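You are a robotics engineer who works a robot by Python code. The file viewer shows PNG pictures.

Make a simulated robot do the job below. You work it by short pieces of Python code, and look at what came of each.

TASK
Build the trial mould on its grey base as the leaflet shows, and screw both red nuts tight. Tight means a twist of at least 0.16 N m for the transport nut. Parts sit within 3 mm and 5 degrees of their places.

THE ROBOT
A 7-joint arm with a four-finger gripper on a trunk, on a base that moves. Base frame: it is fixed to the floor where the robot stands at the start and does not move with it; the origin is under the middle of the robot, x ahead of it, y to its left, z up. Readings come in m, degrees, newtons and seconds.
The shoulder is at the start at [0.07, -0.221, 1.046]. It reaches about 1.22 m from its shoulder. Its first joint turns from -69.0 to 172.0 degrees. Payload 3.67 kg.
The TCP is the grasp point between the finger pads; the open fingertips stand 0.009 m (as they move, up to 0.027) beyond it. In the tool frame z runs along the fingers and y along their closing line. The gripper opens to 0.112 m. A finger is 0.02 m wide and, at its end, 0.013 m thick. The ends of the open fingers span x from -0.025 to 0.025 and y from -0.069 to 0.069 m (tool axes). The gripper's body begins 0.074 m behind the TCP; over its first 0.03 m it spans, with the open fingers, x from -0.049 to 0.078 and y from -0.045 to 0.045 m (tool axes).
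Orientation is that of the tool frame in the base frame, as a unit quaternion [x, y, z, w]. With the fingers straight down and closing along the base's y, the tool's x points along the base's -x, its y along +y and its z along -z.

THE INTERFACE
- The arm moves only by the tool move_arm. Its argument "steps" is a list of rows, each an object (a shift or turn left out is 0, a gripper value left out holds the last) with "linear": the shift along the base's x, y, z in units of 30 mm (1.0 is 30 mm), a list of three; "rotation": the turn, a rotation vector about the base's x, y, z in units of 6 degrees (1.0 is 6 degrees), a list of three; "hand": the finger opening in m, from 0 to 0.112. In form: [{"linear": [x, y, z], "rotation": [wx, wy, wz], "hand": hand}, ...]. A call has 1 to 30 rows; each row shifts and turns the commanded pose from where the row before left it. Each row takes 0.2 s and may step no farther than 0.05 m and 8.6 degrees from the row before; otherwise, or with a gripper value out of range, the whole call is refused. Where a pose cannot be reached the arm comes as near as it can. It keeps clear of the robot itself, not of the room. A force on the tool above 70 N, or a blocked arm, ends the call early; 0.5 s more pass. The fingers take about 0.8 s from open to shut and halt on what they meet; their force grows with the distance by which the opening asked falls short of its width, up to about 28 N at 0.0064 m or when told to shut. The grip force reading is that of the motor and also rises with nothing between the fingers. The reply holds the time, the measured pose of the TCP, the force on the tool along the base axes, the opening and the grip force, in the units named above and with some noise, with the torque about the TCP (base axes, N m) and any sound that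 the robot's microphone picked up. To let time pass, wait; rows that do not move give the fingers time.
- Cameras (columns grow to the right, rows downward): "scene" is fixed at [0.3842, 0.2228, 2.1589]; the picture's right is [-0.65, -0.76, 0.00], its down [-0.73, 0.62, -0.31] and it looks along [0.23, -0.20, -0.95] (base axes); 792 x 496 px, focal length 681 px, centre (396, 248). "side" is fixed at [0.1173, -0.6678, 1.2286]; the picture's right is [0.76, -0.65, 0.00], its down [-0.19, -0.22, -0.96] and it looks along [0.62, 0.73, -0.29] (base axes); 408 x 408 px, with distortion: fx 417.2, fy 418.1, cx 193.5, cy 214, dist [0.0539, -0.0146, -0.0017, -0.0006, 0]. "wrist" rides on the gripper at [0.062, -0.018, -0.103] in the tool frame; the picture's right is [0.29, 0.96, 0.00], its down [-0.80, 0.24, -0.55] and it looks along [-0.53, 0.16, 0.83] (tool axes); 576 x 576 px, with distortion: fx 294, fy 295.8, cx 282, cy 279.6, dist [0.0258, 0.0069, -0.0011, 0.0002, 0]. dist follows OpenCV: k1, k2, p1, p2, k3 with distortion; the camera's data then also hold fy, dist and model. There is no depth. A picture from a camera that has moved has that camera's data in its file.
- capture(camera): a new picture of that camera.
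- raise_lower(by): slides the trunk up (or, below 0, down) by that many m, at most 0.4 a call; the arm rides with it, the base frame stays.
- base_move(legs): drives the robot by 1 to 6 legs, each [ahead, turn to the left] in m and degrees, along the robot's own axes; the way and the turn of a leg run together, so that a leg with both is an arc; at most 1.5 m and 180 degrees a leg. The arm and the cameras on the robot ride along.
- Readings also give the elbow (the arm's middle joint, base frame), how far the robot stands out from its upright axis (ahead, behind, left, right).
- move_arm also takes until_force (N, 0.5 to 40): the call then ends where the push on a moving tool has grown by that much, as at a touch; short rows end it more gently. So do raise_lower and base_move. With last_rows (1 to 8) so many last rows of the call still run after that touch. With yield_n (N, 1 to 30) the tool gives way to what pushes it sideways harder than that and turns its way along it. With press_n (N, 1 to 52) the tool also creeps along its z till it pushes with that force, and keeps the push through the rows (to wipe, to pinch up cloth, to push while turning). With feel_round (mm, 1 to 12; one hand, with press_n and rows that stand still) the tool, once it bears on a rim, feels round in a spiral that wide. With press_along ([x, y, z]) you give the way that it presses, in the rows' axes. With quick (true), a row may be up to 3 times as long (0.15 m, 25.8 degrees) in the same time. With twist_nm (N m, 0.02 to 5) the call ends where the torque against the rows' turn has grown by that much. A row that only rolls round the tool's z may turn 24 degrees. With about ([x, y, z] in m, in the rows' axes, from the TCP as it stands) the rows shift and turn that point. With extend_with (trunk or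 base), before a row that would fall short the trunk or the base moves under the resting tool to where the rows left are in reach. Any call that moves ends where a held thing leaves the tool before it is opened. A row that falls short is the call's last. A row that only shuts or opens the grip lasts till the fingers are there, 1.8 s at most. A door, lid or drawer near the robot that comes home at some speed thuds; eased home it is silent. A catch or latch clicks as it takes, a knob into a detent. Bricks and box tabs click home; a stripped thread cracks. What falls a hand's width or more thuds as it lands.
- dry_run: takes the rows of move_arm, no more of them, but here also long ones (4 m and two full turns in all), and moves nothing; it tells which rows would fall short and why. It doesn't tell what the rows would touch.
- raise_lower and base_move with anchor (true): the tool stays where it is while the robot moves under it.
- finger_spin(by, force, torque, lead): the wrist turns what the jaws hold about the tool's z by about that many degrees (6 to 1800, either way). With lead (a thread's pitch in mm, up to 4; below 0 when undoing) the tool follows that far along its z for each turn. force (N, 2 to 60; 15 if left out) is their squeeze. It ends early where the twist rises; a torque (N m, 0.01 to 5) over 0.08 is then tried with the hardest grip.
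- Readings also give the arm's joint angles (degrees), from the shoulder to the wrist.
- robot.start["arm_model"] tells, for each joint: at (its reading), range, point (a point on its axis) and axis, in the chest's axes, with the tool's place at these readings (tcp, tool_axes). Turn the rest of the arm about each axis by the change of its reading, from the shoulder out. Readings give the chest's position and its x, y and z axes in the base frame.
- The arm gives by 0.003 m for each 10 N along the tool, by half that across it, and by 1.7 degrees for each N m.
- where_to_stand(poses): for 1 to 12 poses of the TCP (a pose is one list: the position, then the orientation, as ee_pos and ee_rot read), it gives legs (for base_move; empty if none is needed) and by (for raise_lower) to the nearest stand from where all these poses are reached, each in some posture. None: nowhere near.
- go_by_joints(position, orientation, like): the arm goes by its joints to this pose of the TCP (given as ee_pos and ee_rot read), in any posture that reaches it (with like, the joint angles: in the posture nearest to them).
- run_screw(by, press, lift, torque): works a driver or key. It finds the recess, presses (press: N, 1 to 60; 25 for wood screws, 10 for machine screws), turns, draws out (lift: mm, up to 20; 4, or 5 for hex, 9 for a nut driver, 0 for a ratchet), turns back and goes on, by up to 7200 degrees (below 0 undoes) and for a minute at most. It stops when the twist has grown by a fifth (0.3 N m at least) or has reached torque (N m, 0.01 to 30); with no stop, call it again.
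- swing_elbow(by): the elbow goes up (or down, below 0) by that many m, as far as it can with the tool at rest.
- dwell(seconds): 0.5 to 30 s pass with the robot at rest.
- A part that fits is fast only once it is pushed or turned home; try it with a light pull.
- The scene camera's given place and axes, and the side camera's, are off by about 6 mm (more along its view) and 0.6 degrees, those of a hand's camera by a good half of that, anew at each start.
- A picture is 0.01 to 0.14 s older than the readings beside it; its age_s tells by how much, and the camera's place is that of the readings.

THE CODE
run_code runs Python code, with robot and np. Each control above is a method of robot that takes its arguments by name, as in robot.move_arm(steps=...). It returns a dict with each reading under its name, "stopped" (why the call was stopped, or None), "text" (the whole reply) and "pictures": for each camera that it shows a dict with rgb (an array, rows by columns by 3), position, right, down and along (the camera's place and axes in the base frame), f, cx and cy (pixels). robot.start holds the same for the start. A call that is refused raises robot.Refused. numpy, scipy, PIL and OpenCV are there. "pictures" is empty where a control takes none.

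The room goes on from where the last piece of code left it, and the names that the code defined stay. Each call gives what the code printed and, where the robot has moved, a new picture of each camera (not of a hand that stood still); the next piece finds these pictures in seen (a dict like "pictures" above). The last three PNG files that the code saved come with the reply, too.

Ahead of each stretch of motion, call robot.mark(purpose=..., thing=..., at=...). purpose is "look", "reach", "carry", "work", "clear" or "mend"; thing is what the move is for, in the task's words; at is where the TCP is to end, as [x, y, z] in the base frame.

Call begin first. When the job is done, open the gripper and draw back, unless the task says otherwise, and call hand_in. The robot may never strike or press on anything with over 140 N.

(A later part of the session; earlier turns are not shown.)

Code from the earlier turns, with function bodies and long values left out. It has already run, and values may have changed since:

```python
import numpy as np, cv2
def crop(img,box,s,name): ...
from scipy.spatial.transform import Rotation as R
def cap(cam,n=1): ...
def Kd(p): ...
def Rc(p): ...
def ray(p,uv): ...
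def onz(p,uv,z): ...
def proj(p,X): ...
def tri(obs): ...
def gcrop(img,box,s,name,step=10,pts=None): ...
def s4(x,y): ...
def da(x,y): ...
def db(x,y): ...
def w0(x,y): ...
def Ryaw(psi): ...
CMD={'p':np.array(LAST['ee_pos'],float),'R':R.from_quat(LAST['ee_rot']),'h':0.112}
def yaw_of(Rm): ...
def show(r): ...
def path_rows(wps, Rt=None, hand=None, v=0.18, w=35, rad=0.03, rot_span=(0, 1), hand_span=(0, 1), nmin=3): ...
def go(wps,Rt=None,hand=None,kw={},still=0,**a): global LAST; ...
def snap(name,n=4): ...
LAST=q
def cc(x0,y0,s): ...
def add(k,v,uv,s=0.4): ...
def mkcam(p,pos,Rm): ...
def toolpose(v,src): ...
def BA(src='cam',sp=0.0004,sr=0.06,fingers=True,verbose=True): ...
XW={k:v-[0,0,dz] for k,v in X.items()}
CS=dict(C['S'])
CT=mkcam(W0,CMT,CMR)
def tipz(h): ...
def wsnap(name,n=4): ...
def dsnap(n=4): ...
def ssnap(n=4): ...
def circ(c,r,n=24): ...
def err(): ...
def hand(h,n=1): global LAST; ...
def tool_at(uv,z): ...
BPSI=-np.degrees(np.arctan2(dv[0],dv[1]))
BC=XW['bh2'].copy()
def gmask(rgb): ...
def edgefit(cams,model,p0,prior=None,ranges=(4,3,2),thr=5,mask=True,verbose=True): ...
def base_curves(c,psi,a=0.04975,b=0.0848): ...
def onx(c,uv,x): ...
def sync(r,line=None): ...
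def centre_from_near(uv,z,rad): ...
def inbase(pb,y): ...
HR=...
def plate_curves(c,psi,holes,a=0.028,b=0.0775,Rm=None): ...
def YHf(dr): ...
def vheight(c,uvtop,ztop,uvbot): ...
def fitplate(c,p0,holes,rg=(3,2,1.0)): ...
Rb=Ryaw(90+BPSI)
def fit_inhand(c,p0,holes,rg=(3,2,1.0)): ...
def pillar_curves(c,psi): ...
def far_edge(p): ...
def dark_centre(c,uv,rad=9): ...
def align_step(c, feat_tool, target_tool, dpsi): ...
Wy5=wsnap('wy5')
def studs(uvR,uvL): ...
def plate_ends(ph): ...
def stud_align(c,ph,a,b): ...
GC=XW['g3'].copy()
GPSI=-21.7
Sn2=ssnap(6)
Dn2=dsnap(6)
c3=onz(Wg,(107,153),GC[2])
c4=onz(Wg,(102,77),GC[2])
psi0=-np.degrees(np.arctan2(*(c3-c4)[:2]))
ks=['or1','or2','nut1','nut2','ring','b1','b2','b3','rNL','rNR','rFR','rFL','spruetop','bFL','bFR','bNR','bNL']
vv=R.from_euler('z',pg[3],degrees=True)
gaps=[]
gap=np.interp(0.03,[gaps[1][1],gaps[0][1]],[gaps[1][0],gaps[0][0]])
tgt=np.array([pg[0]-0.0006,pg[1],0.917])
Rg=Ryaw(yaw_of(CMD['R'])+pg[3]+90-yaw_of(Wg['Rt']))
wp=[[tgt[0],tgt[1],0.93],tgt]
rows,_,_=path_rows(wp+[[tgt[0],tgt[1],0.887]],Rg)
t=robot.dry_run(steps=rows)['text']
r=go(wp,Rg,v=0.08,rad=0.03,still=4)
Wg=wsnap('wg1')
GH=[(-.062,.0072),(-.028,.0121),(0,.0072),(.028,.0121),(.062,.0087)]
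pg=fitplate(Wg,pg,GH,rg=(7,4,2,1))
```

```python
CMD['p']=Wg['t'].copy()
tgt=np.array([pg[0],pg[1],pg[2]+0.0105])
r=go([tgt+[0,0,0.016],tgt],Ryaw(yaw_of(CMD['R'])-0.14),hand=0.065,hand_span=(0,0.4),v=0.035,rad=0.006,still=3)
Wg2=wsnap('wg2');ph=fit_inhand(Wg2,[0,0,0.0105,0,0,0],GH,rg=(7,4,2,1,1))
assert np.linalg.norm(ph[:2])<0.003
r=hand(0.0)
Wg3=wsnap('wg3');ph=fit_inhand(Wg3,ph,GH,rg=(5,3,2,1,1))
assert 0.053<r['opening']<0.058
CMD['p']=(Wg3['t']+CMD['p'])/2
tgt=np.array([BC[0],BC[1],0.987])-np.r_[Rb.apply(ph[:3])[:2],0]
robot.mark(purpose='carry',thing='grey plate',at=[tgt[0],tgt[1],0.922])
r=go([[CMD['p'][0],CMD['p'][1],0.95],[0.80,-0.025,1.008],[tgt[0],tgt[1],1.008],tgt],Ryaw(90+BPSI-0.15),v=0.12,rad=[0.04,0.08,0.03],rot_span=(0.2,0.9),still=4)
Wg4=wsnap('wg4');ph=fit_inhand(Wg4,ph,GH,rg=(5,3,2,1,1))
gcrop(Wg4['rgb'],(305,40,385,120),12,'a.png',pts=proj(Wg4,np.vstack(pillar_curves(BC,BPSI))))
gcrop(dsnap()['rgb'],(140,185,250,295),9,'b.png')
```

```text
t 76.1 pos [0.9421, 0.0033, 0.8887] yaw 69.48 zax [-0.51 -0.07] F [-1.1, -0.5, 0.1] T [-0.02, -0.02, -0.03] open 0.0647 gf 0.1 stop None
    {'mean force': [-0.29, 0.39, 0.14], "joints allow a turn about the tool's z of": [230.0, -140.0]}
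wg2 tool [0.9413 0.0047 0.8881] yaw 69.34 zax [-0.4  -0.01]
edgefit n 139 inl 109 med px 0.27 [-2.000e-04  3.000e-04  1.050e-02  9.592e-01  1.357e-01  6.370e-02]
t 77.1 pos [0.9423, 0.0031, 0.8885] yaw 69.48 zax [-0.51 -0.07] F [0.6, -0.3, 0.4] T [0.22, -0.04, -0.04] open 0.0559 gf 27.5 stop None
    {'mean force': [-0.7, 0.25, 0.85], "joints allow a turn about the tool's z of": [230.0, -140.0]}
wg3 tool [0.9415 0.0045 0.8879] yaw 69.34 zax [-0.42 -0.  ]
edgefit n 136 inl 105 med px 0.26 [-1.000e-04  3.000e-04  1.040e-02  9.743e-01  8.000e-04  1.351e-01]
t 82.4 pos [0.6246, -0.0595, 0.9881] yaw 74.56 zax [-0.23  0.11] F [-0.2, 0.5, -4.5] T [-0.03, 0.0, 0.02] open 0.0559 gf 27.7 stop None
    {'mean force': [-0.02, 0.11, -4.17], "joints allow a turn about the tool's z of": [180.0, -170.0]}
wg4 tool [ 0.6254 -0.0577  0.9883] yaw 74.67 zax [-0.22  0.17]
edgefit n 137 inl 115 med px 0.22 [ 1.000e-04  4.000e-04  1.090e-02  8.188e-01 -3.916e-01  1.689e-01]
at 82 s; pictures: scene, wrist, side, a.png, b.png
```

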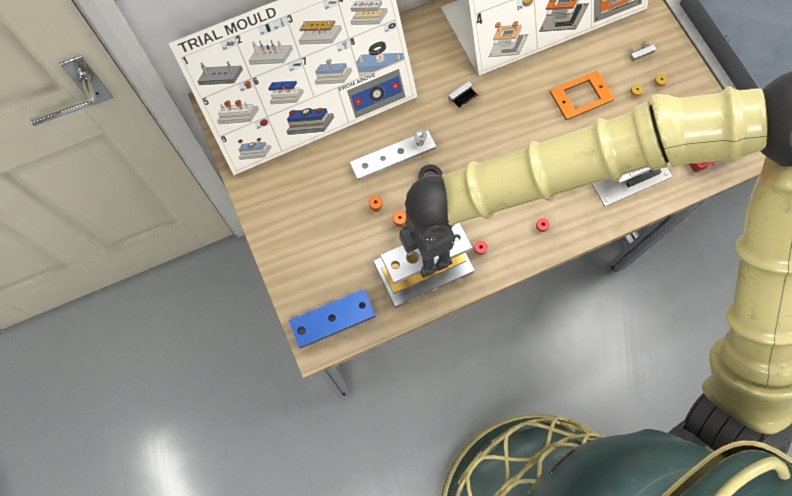

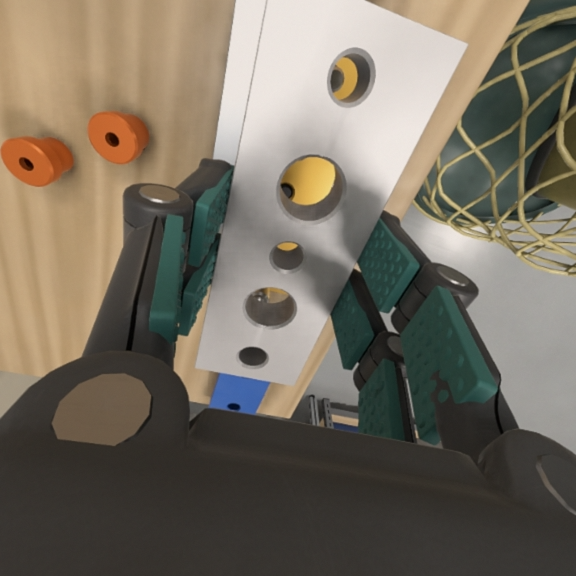

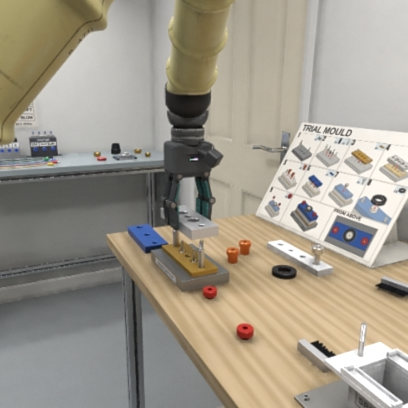

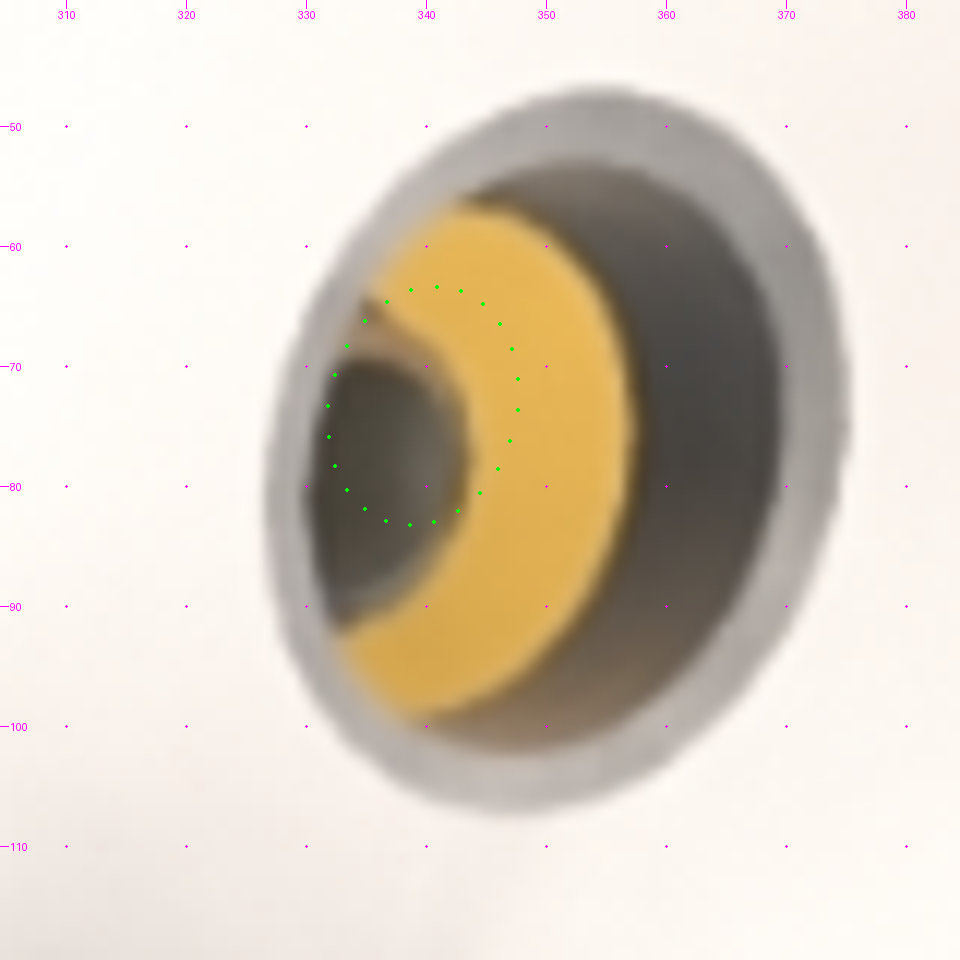

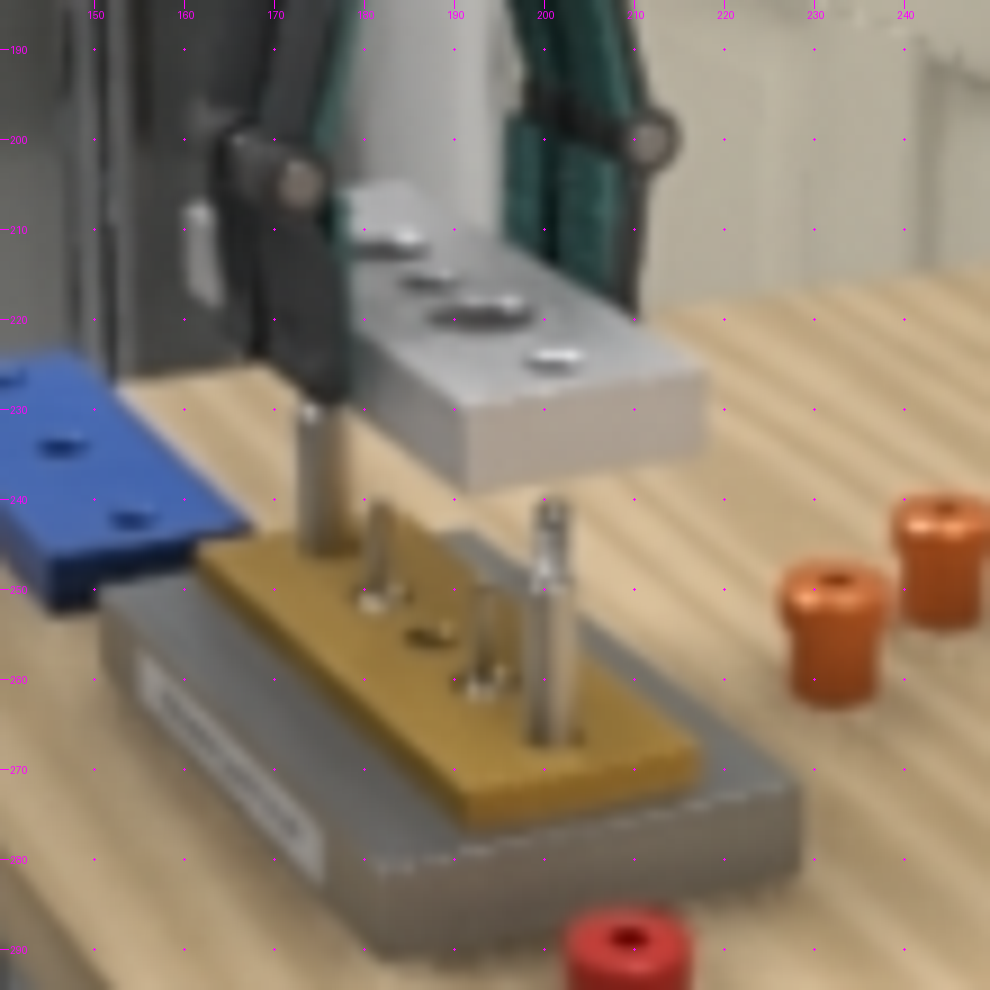

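```python
f=cc(305,40,12)
zt=Wg4['t'][2]-(BC[2]+0.0627)
pt=tool_at(f(357,477),zt);hole=plate_ends(ph)[0]+[0,-0.00015,0.02];print('pillar',pt,'hole',hole)
pe=edgefit(Wg4,far_edge,[0.0015,BPSI]);dpsi=pe[1]+90-yaw_of(Wg4['Rt'])+ph[5];print('yaw err',dpsi)
assert abs(dpsi)<0.6
d=align_step(Wg4,hole,pt,dpsi);print(d);assert np.linalg.norm(d)<0.002
CMD['p'][2]=0.988;p0=CMD['p'].copy()
r=go([p0+d+[0,0,-0.004],np.r_[(p0+d)[:2],0.963]],Ryaw(yaw_of(CMD['R'])+dpsi),v=0.02,rad=0.002,rot_span=(0,0.4),kw=dict(until_force=6),still=3)
Wg5=wsnap('wg5')
gcrop(Wg5['rgb'],(305,40,385,120),12,'a.png',pts=proj(Wg5,np.vstack(pillar_curves(BC,BPSI))))
pe=edgefit(Wg5,far_edge,[0.001,BPSI]);print('yaw err',pe[1]+90-yaw_of(Wg5['Rt'])+ph[5])
pe=edgefit(Wy5,far_edge,[0.001,BPSI]);print('yellow ref yaw err (-0.21 by studs)',pe[1]+90-yaw_of(Wy5['Rt']))
gcrop(dsnap()['rgb'],(140,185,250,295),9,'c.png')
```

```text
pillar [0.06187972 0.00031104 0.04327363] hole [0.06206221 0.00041992 0.03132234]
edgefit n 30 inl 30 med px 0.09 [ 1.60000e-03 -1.53199e+01]
yaw err 0.17532181688306953
[-7.56848789e-05  2.34211018e-04  0.00000000e+00]
t 85.0 pos [0.6244, -0.0597, 0.9627] yaw 75.14 zax [-0.23  0.11] F [0.5, 0.0, -4.2] T [0.0, -0.02, -0.01] open 0.0559 gf 28.2 stop None
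    {'mean force': [0.09, -0.03, -3.9], "joints allow a turn about the tool's z of": [180.0, -170.0]}
wg5 tool [ 0.6244 -0.059   0.962 ] yaw 75.14 zax [-0.22  0.07]
edgefit n 27 inl 27 med px 0.08 [ 4.0000e-04 -1.5267e+01]
yaw err -0.24061879013859805
edgefit n 27 inl 27 med px 0.11 [ 4.00000e-04 -1.53979e+01]
yellow ref yaw err (-0.21 by studs) -0.25500705745888297
at 85 s; pictures: scene, wrist, side, a.png, c.png
```

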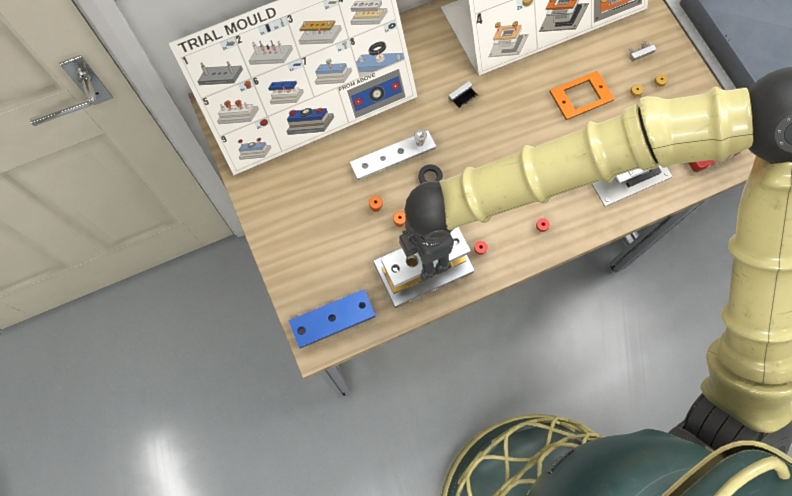

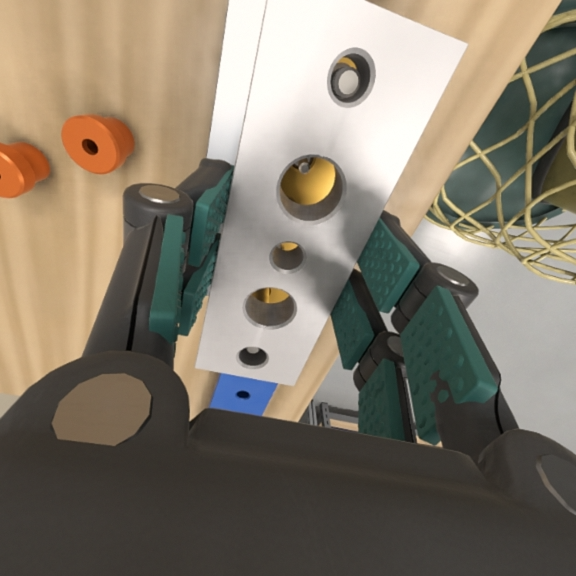

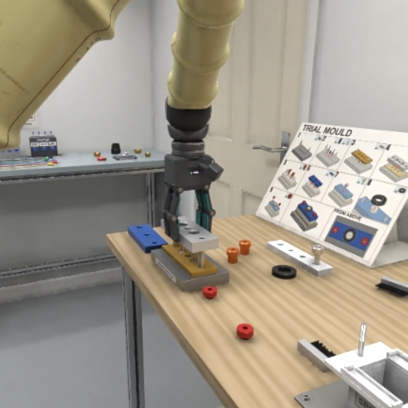

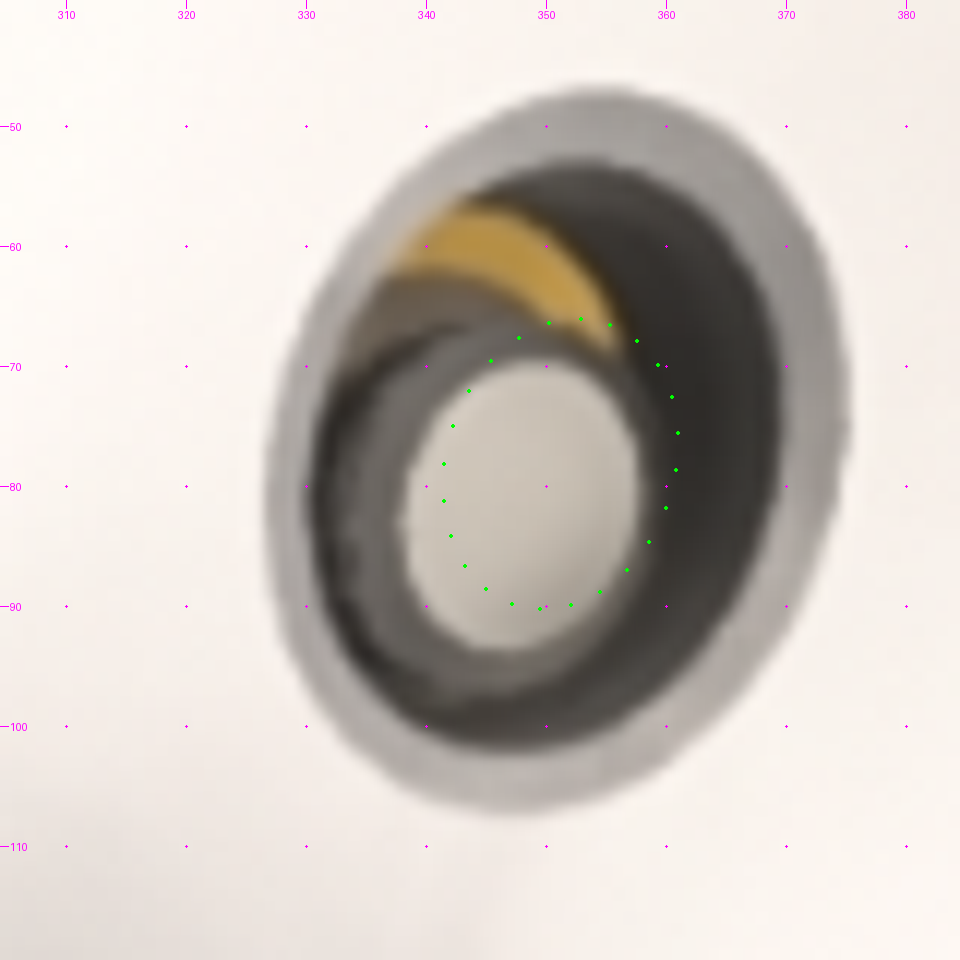

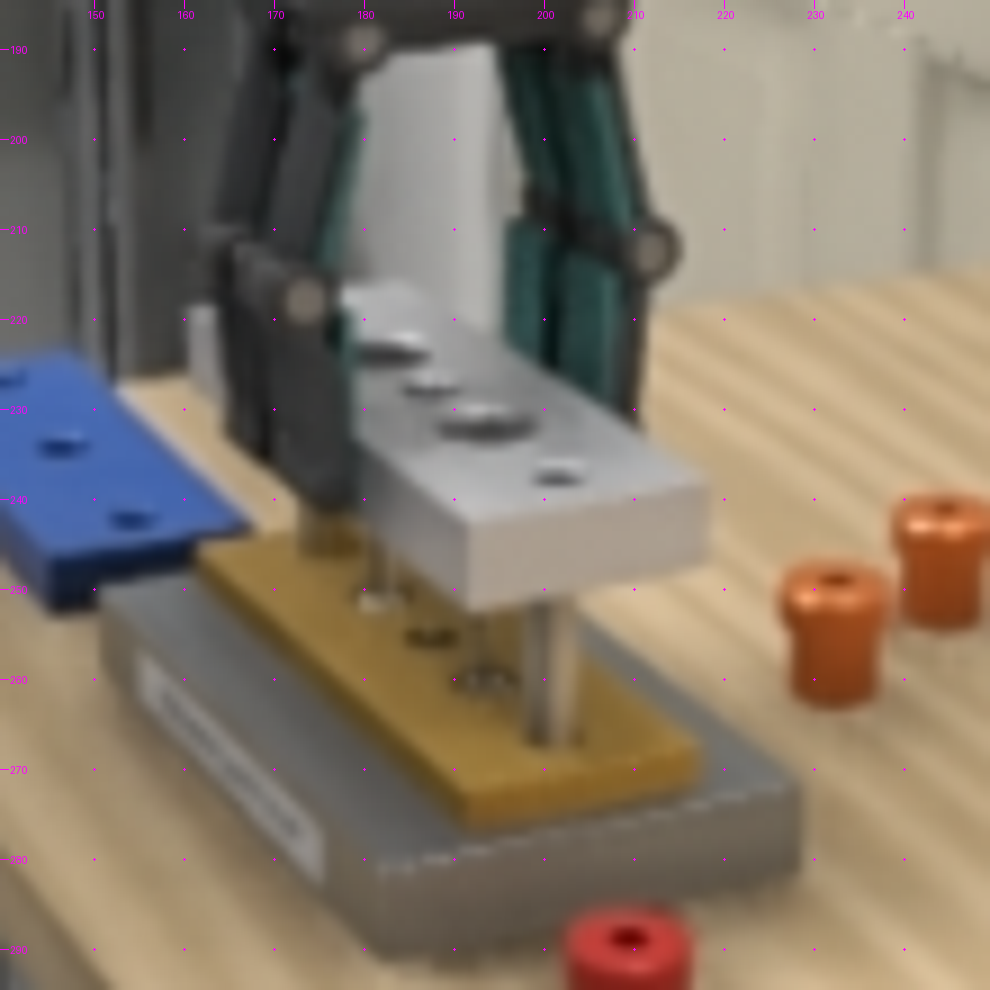

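```python
zt=0.9625-(BC[2]+0.0627)
pt=tool_at(f(523,505),zt);print('pillar',pt,'hole',hole)
d=align_step(Wg5,hole,pt,-0.15);print(d);assert np.linalg.norm(d)<0.002
p0=CMD['p'].copy()
r=go([p0+d+[0,0,-0.001],np.r_[(p0+d)[:2],0.918]],Ryaw(yaw_of(CMD['R'])-0.15),v=0.014,rad=0.0005,rot_span=(0,0.05),kw=dict(until_force=10),still=2)
Wg6=wsnap('wg6')
pb=edgefit(Wg6,lambda p:base_curves(p[:3],p[3])[:4],np.r_[BC,BPSI]);print(Wg6['Rt'].inv().apply(pb[:3]-Wg6['t']))
gcrop(dsnap()['rgb'],(140,185,250,295),9,'c.png')
```

```text
pillar [0.06151012 0.00111349 0.01747899] hole [0.06206221 0.00041992 0.03132234]
[-0.00031893  0.00065214  0.        ]
t 89.8 pos [0.6254, -0.0594, 0.9233] yaw 74.73 zax [-0.48  0.06] F [0.5, -0.1, -4.1] T [-0.01, -0.01, 0.01] open 0.0559 gf 27.6 stop stopped in row 21: the force on the tool changed by as much as was asked; the commanded pose now lies on the row's line, as far along as the tool got
    {"joints allow a turn about the tool's z of": [180.0, -170.0], 'stopped in row 21': "the force on the tool changed by as much as was asked; the commanded pose now lies on the row's line, as far along as the tool got"}
wg6 tool [ 0.6238 -0.0589  0.9221] yaw 74.78 zax [-0.46 -0.13]
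edgefit n 41 inl 35 med px 0.17 [  0.6236  -0.0593   0.8813 -15.2485]
[ 0.00020235 -0.00019025  0.04081767]
at 90 s; pictures: scene, wrist, side, c.png
```

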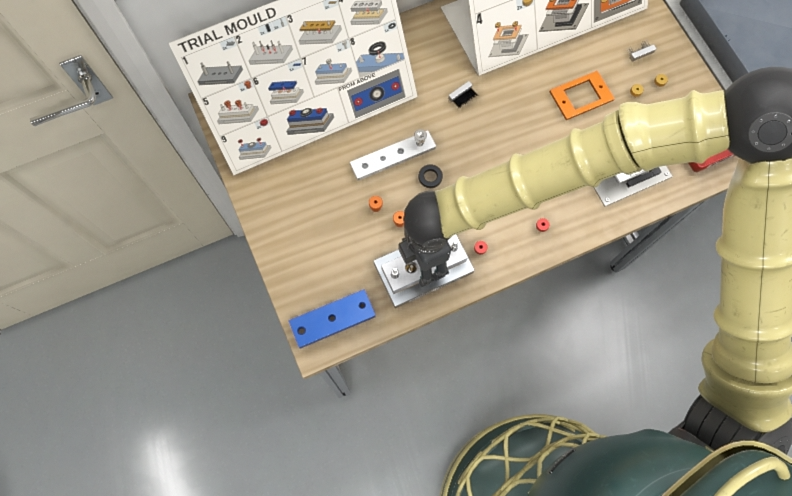

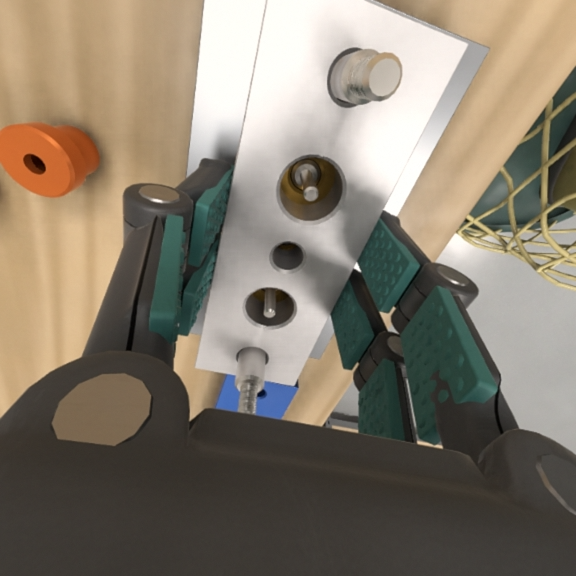

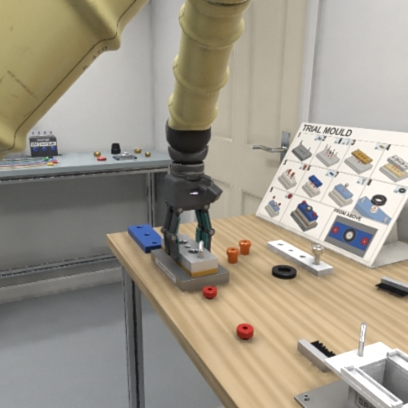

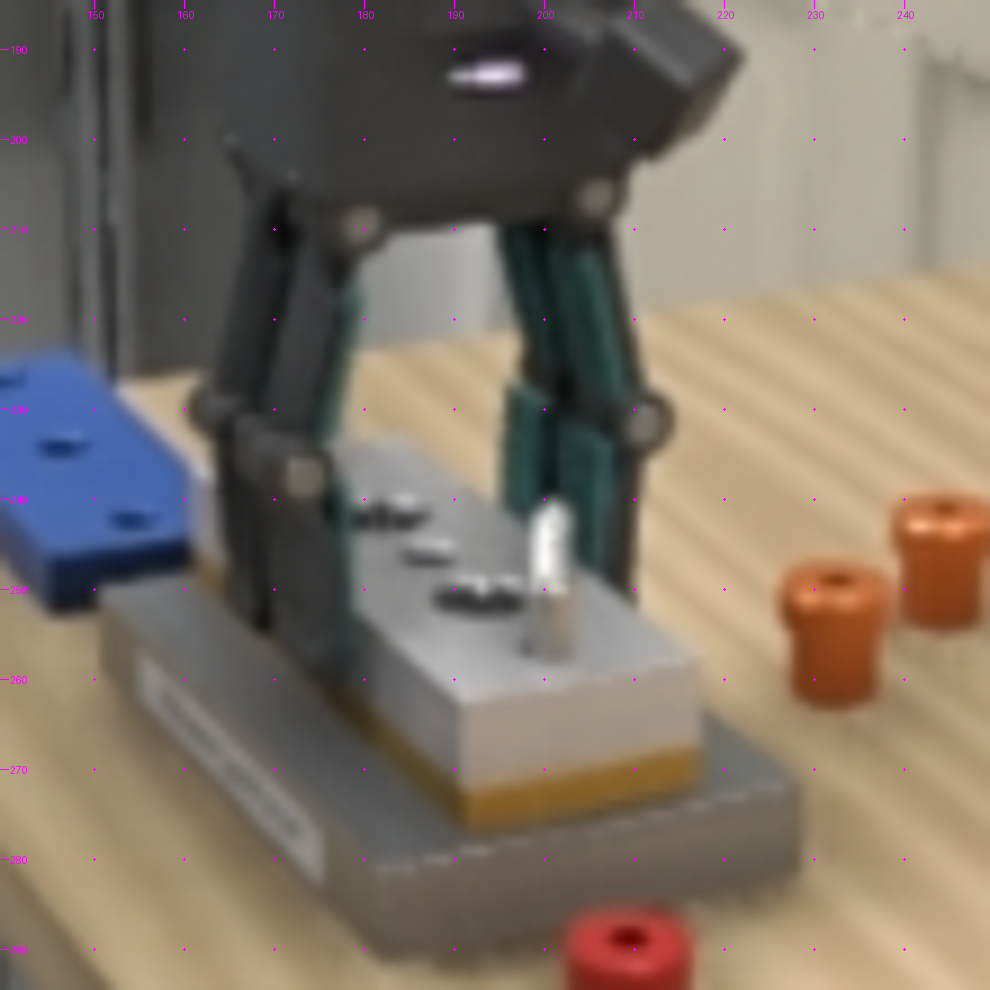

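```python
CMD['p']=Wg6['t']+BC-pb[:3]+[0,0,0.0005]
robot.mark(purpose='clear',thing='grey plate',at=(CMD['p']+[0,0,0.05]).tolist())
hand(0.068)
O1=XW['or1'].copy();O2=XW['or2'].copy()
tgt=np.array([O1[0],O1[1],0.93])
robot.mark(purpose='reach',thing='first orange insert',at=[tgt[0],tgt[1],0.907])
r=go([[CMD['p'][0],CMD['p'][1],0.975],[tgt[0],tgt[1],0.972],tgt],hand=0.038,rad=[0.02,0.04],hand_span=(0.3,0.8),v=0.1,still=4)
Wo=wsnap('wo1')
uv=dark_centre(Wo,proj(Wo,O1)[0],14);c0=onz(Wo,uv,O1[2]);print(c0)
po=edgefit(Wo,lambda p:[circ([p[0],p[1],O1[2]],p[2],30)],[c0[0],c0[1],0.0035],ranges=(3,2,1));print(Wo['Rt'].inv().apply(np.r_[po[:2],O1[2]]-Wo['t']))
gcrop(Wo['rgb'],(210,150,390,310),6,'a.png',pts=proj(Wo,np.r_[circ(np.r_[po[:2],O1[2]],po[2]),circ(np.r_[po[:2],O1[2]],0.013),circ(np.r_[po[:2],O1[2]-0.01],0.013)]))
Dn=dsnap();gcrop(Dn['rgb'],(150,205,270,295),10,'b.png',pts=proj(Dn,np.r_[circ(O1-[0,0,0.01],0.013,12),circ(O1-[0,0,0.03],0.0105,12)]))
```

```text
t 90.3 pos [0.6249, -0.059, 0.9231] yaw 74.73 zax [-0.48  0.06] F [0.2, 1.3, 0.0] T [0.0, 0.01, -0.03] open 0.0679 gf 0.1 stop None
    {'mean force': [-0.11, 0.21, -0.48], "joints allow a turn about the tool's z of": [180.0, -170.0]}
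t 93.6 pos [0.726, -0.0859, 0.9292] yaw 74.73 zax [-0.48  0.06] F [-0.6, -0.1, 0.9] T [0.01, -0.03, -0.03] open 0.0379 gf 0.0 stop None
    {'mean force': [-0.36, 0.29, -0.24], "joints allow a turn about the tool's z of": [190.0, -160.0]}
wo1 tool [ 0.7271 -0.0855  0.9285] yaw 74.76 zax [-0.41  0.12]
[ 0.72757044 -0.08536709  0.88773266]
edgefit n 30 inl 30 med px 0.05 [ 0.7276 -0.0851  0.0038]
[-0.00051701 -0.00068391  0.04080387]
at 94 s; pictures: scene, wrist, side, a.png, b.png
```

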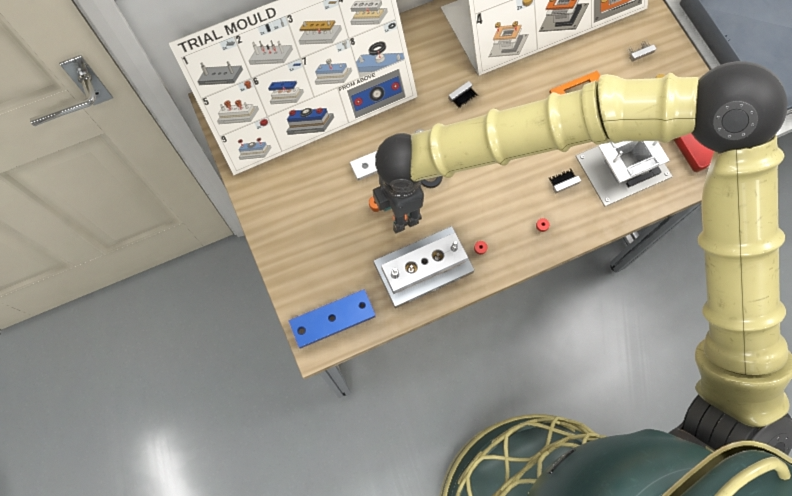

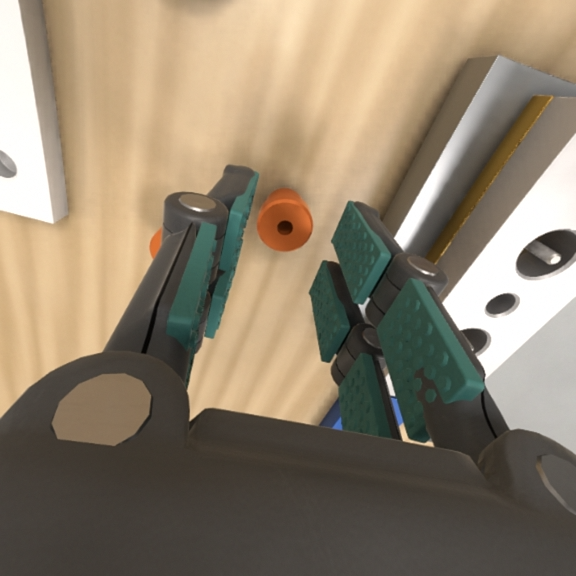

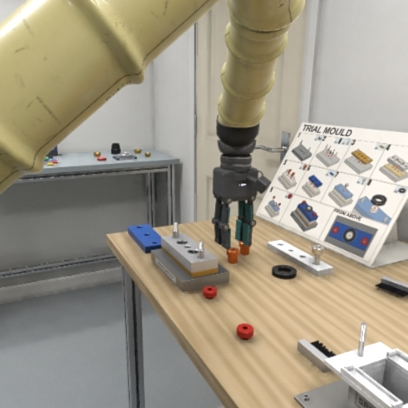

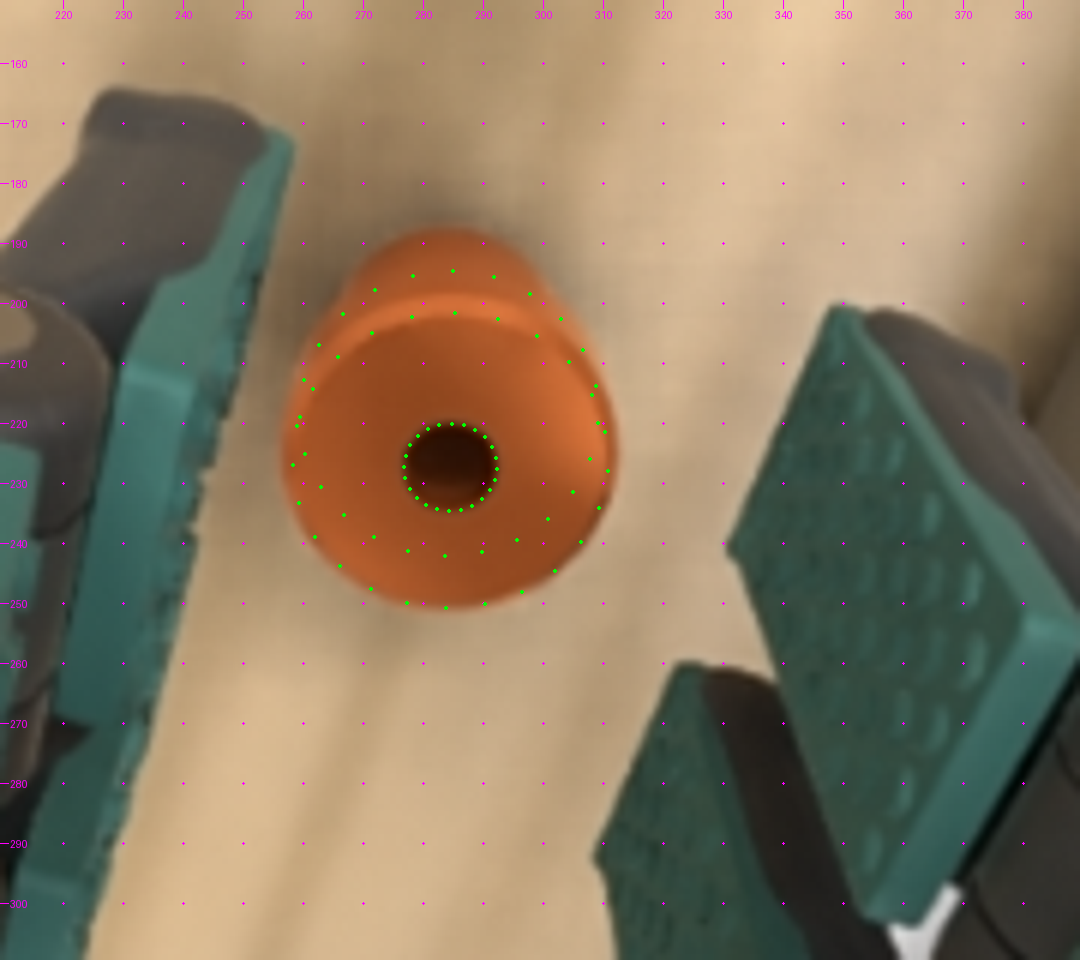

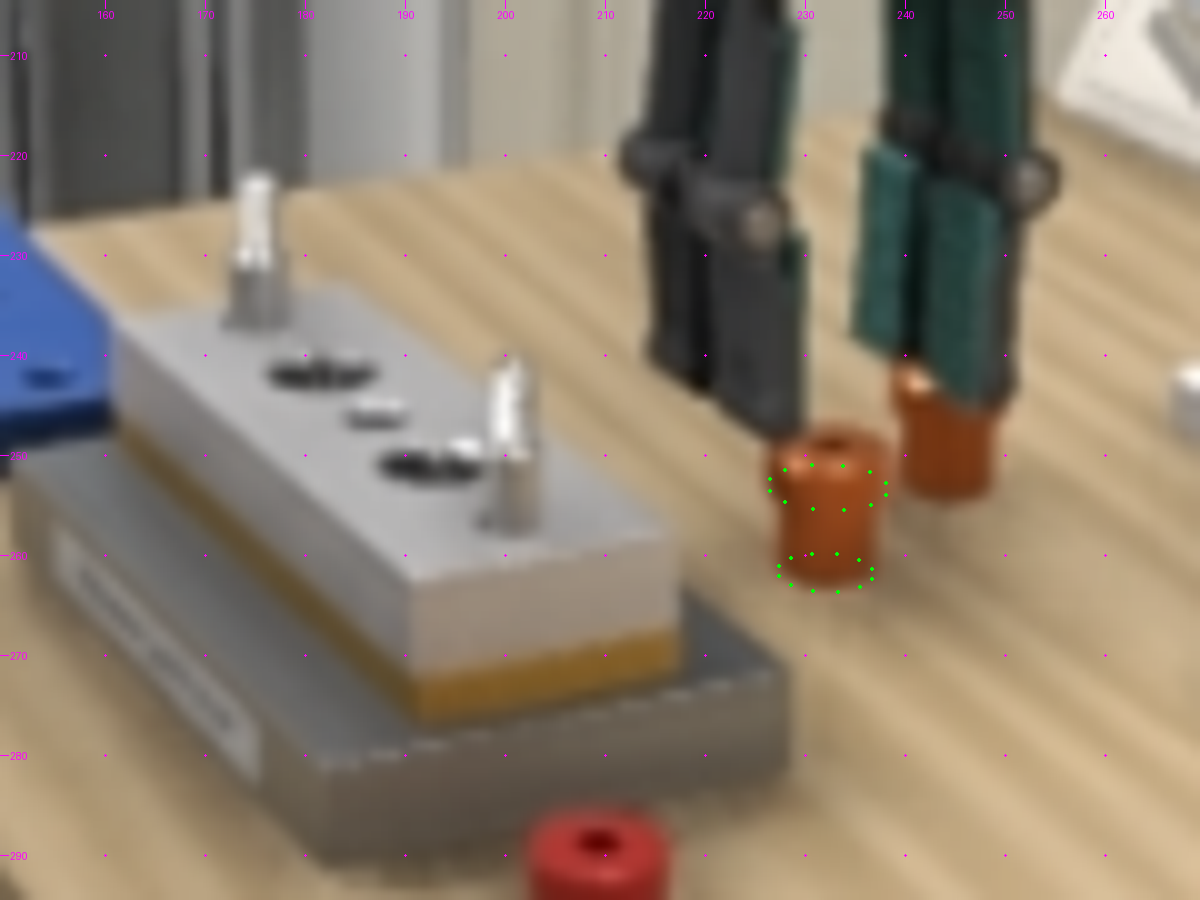

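```python
CMD['R']=Wo['Rt'];CMD['p']=Wo['t']+O1-np.r_[po[:2],O1[2]];CMD['p'][2]=0.929
tgt=np.r_[O1[:2],O1[2]+0.0266-0.0068]
r=go([tgt+[0,0,0.012],tgt],Rb,v=0.03,rad=0.005,rot_span=(0,0.5),still=3)
def bore_in_tool(c,z,r0=0.0038,guess=(0,0)):
    ct=dict(CT,rgb=c['rgb']);uv=dark_centre(ct,proj(ct,[guess[0],guess[1],z])[0],15);c0=tool_at(uv,z)
    return edgefit(ct,lambda p:[circ([p[0],p[1],z],p[2],30)],[c0[0],c0[1],r0],ranges=(3,2,1),mask=False)
Wo2=wsnap('wo2');q=bore_in_tool(Wo2,0.0198)
assert np.linalg.norm(q[:2])<0.002
r=hand(0.02)
Wo3=wsnap('wo3');q=bore_in_tool(Wo3,0.0198)
gcrop(Wo3['rgb'],(210,150,390,310),6,'a.png')
assert 0.022<r['opening']<0.03
GT=BC+[0,0,0.030]
tgt=np.r_[HR[:2],GT[2]+0.0198+0.030+0.014]-Rb.apply([q[0],q[1],0])
robot.mark(purpose='carry',thing='first orange insert',at=[tgt[0],tgt[1],0.942])
r=go([[CMD['p'][0],CMD['p'][1],0.995],[tgt[0],tgt[1],0.995],tgt],v=0.09,rad=[0.05,0.025],still=4)
Wo4=wsnap('wo4');q=bore_in_tool(Wo4,0.0198)
pg=fitplate(Wo4,np.r_[GT,BPSI],[GH[0],GH[2],GH[3]],rg=(7,4,2,1));print('bore in tool',Wo4['Rt'].inv().apply(inbase(pg,-0.028)-Wo4['t']))
gcrop(Wo4['rgb'],(190,90,410,330),5,'b.png',pts=proj(Wo4,np.vstack(plate_curves(pg[:3],pg[3],GH,0.0278,0.078))))
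gcrop(dsnap()['rgb'],(140,185,250,295),9,'c.png')
```

```text
t 95.3 pos [0.7286, -0.0854, 0.9077] yaw 74.63 zax [-0.11 -0.23] F [0.2, 0.7, 0.4] T [-0.01, 0.0, -0.05] open 0.0379 gf 0.0 stop None
    {'mean force': [0.01, -0.23, 0.2], "joints allow a turn about the tool's z of": [190.0, -160.0]}
wo2 tool [ 0.7277 -0.0851  0.9073] yaw 74.71 zax [-0.18 -0.31]
edgefit n 30 inl 30 med px 0.09 [-0.0003  0.0006  0.0039]
t 96.2 pos [0.7269, -0.0858, 0.9075] yaw 74.63 zax [0.27 0.21] F [-0.1, -0.1, -0.4] T [0.01, -0.03, -0.02] open 0.0252 gf 19.2 stop None
    {'mean force': [0.17, -0.16, -0.15], "joints allow a turn about the tool's z of": [190.0, -160.0]}
wo3 tool [ 0.7271 -0.0851  0.9061] yaw 74.67 zax [0.21 0.13]
edgefit n 30 inl 30 med px 0.01 [-0.0007  0.0002  0.0039]
t 99.9 pos [0.6161, -0.0859, 0.9769] yaw 74.73 zax [ 0.07 -0.09] F [-0.1, 0.6, -0.6] T [-0.01, 0.03, 0.01] open 0.0252 gf 16.4 stop None
    {'mean force': [-0.11, 0.12, -1.04], "joints allow a turn about the tool's z of": [190.0, -170.0]}
wo4 tool [ 0.6154 -0.0853  0.9769] yaw 74.72 zax [ 0.02 -0.08]
edgefit n 30 inl 30 med px 0.02 [-0.0007  0.0002  0.0039]
edgefit n 71 inl 66 med px 0.20 [  0.6225  -0.0582   0.9124 -15.4667]
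bore in tool [-8.50767860e-05  4.46310242e-04  6.45521796e-02]
at 100 s; pictures: scene, wrist, side, a.png, b.png, c.png
```

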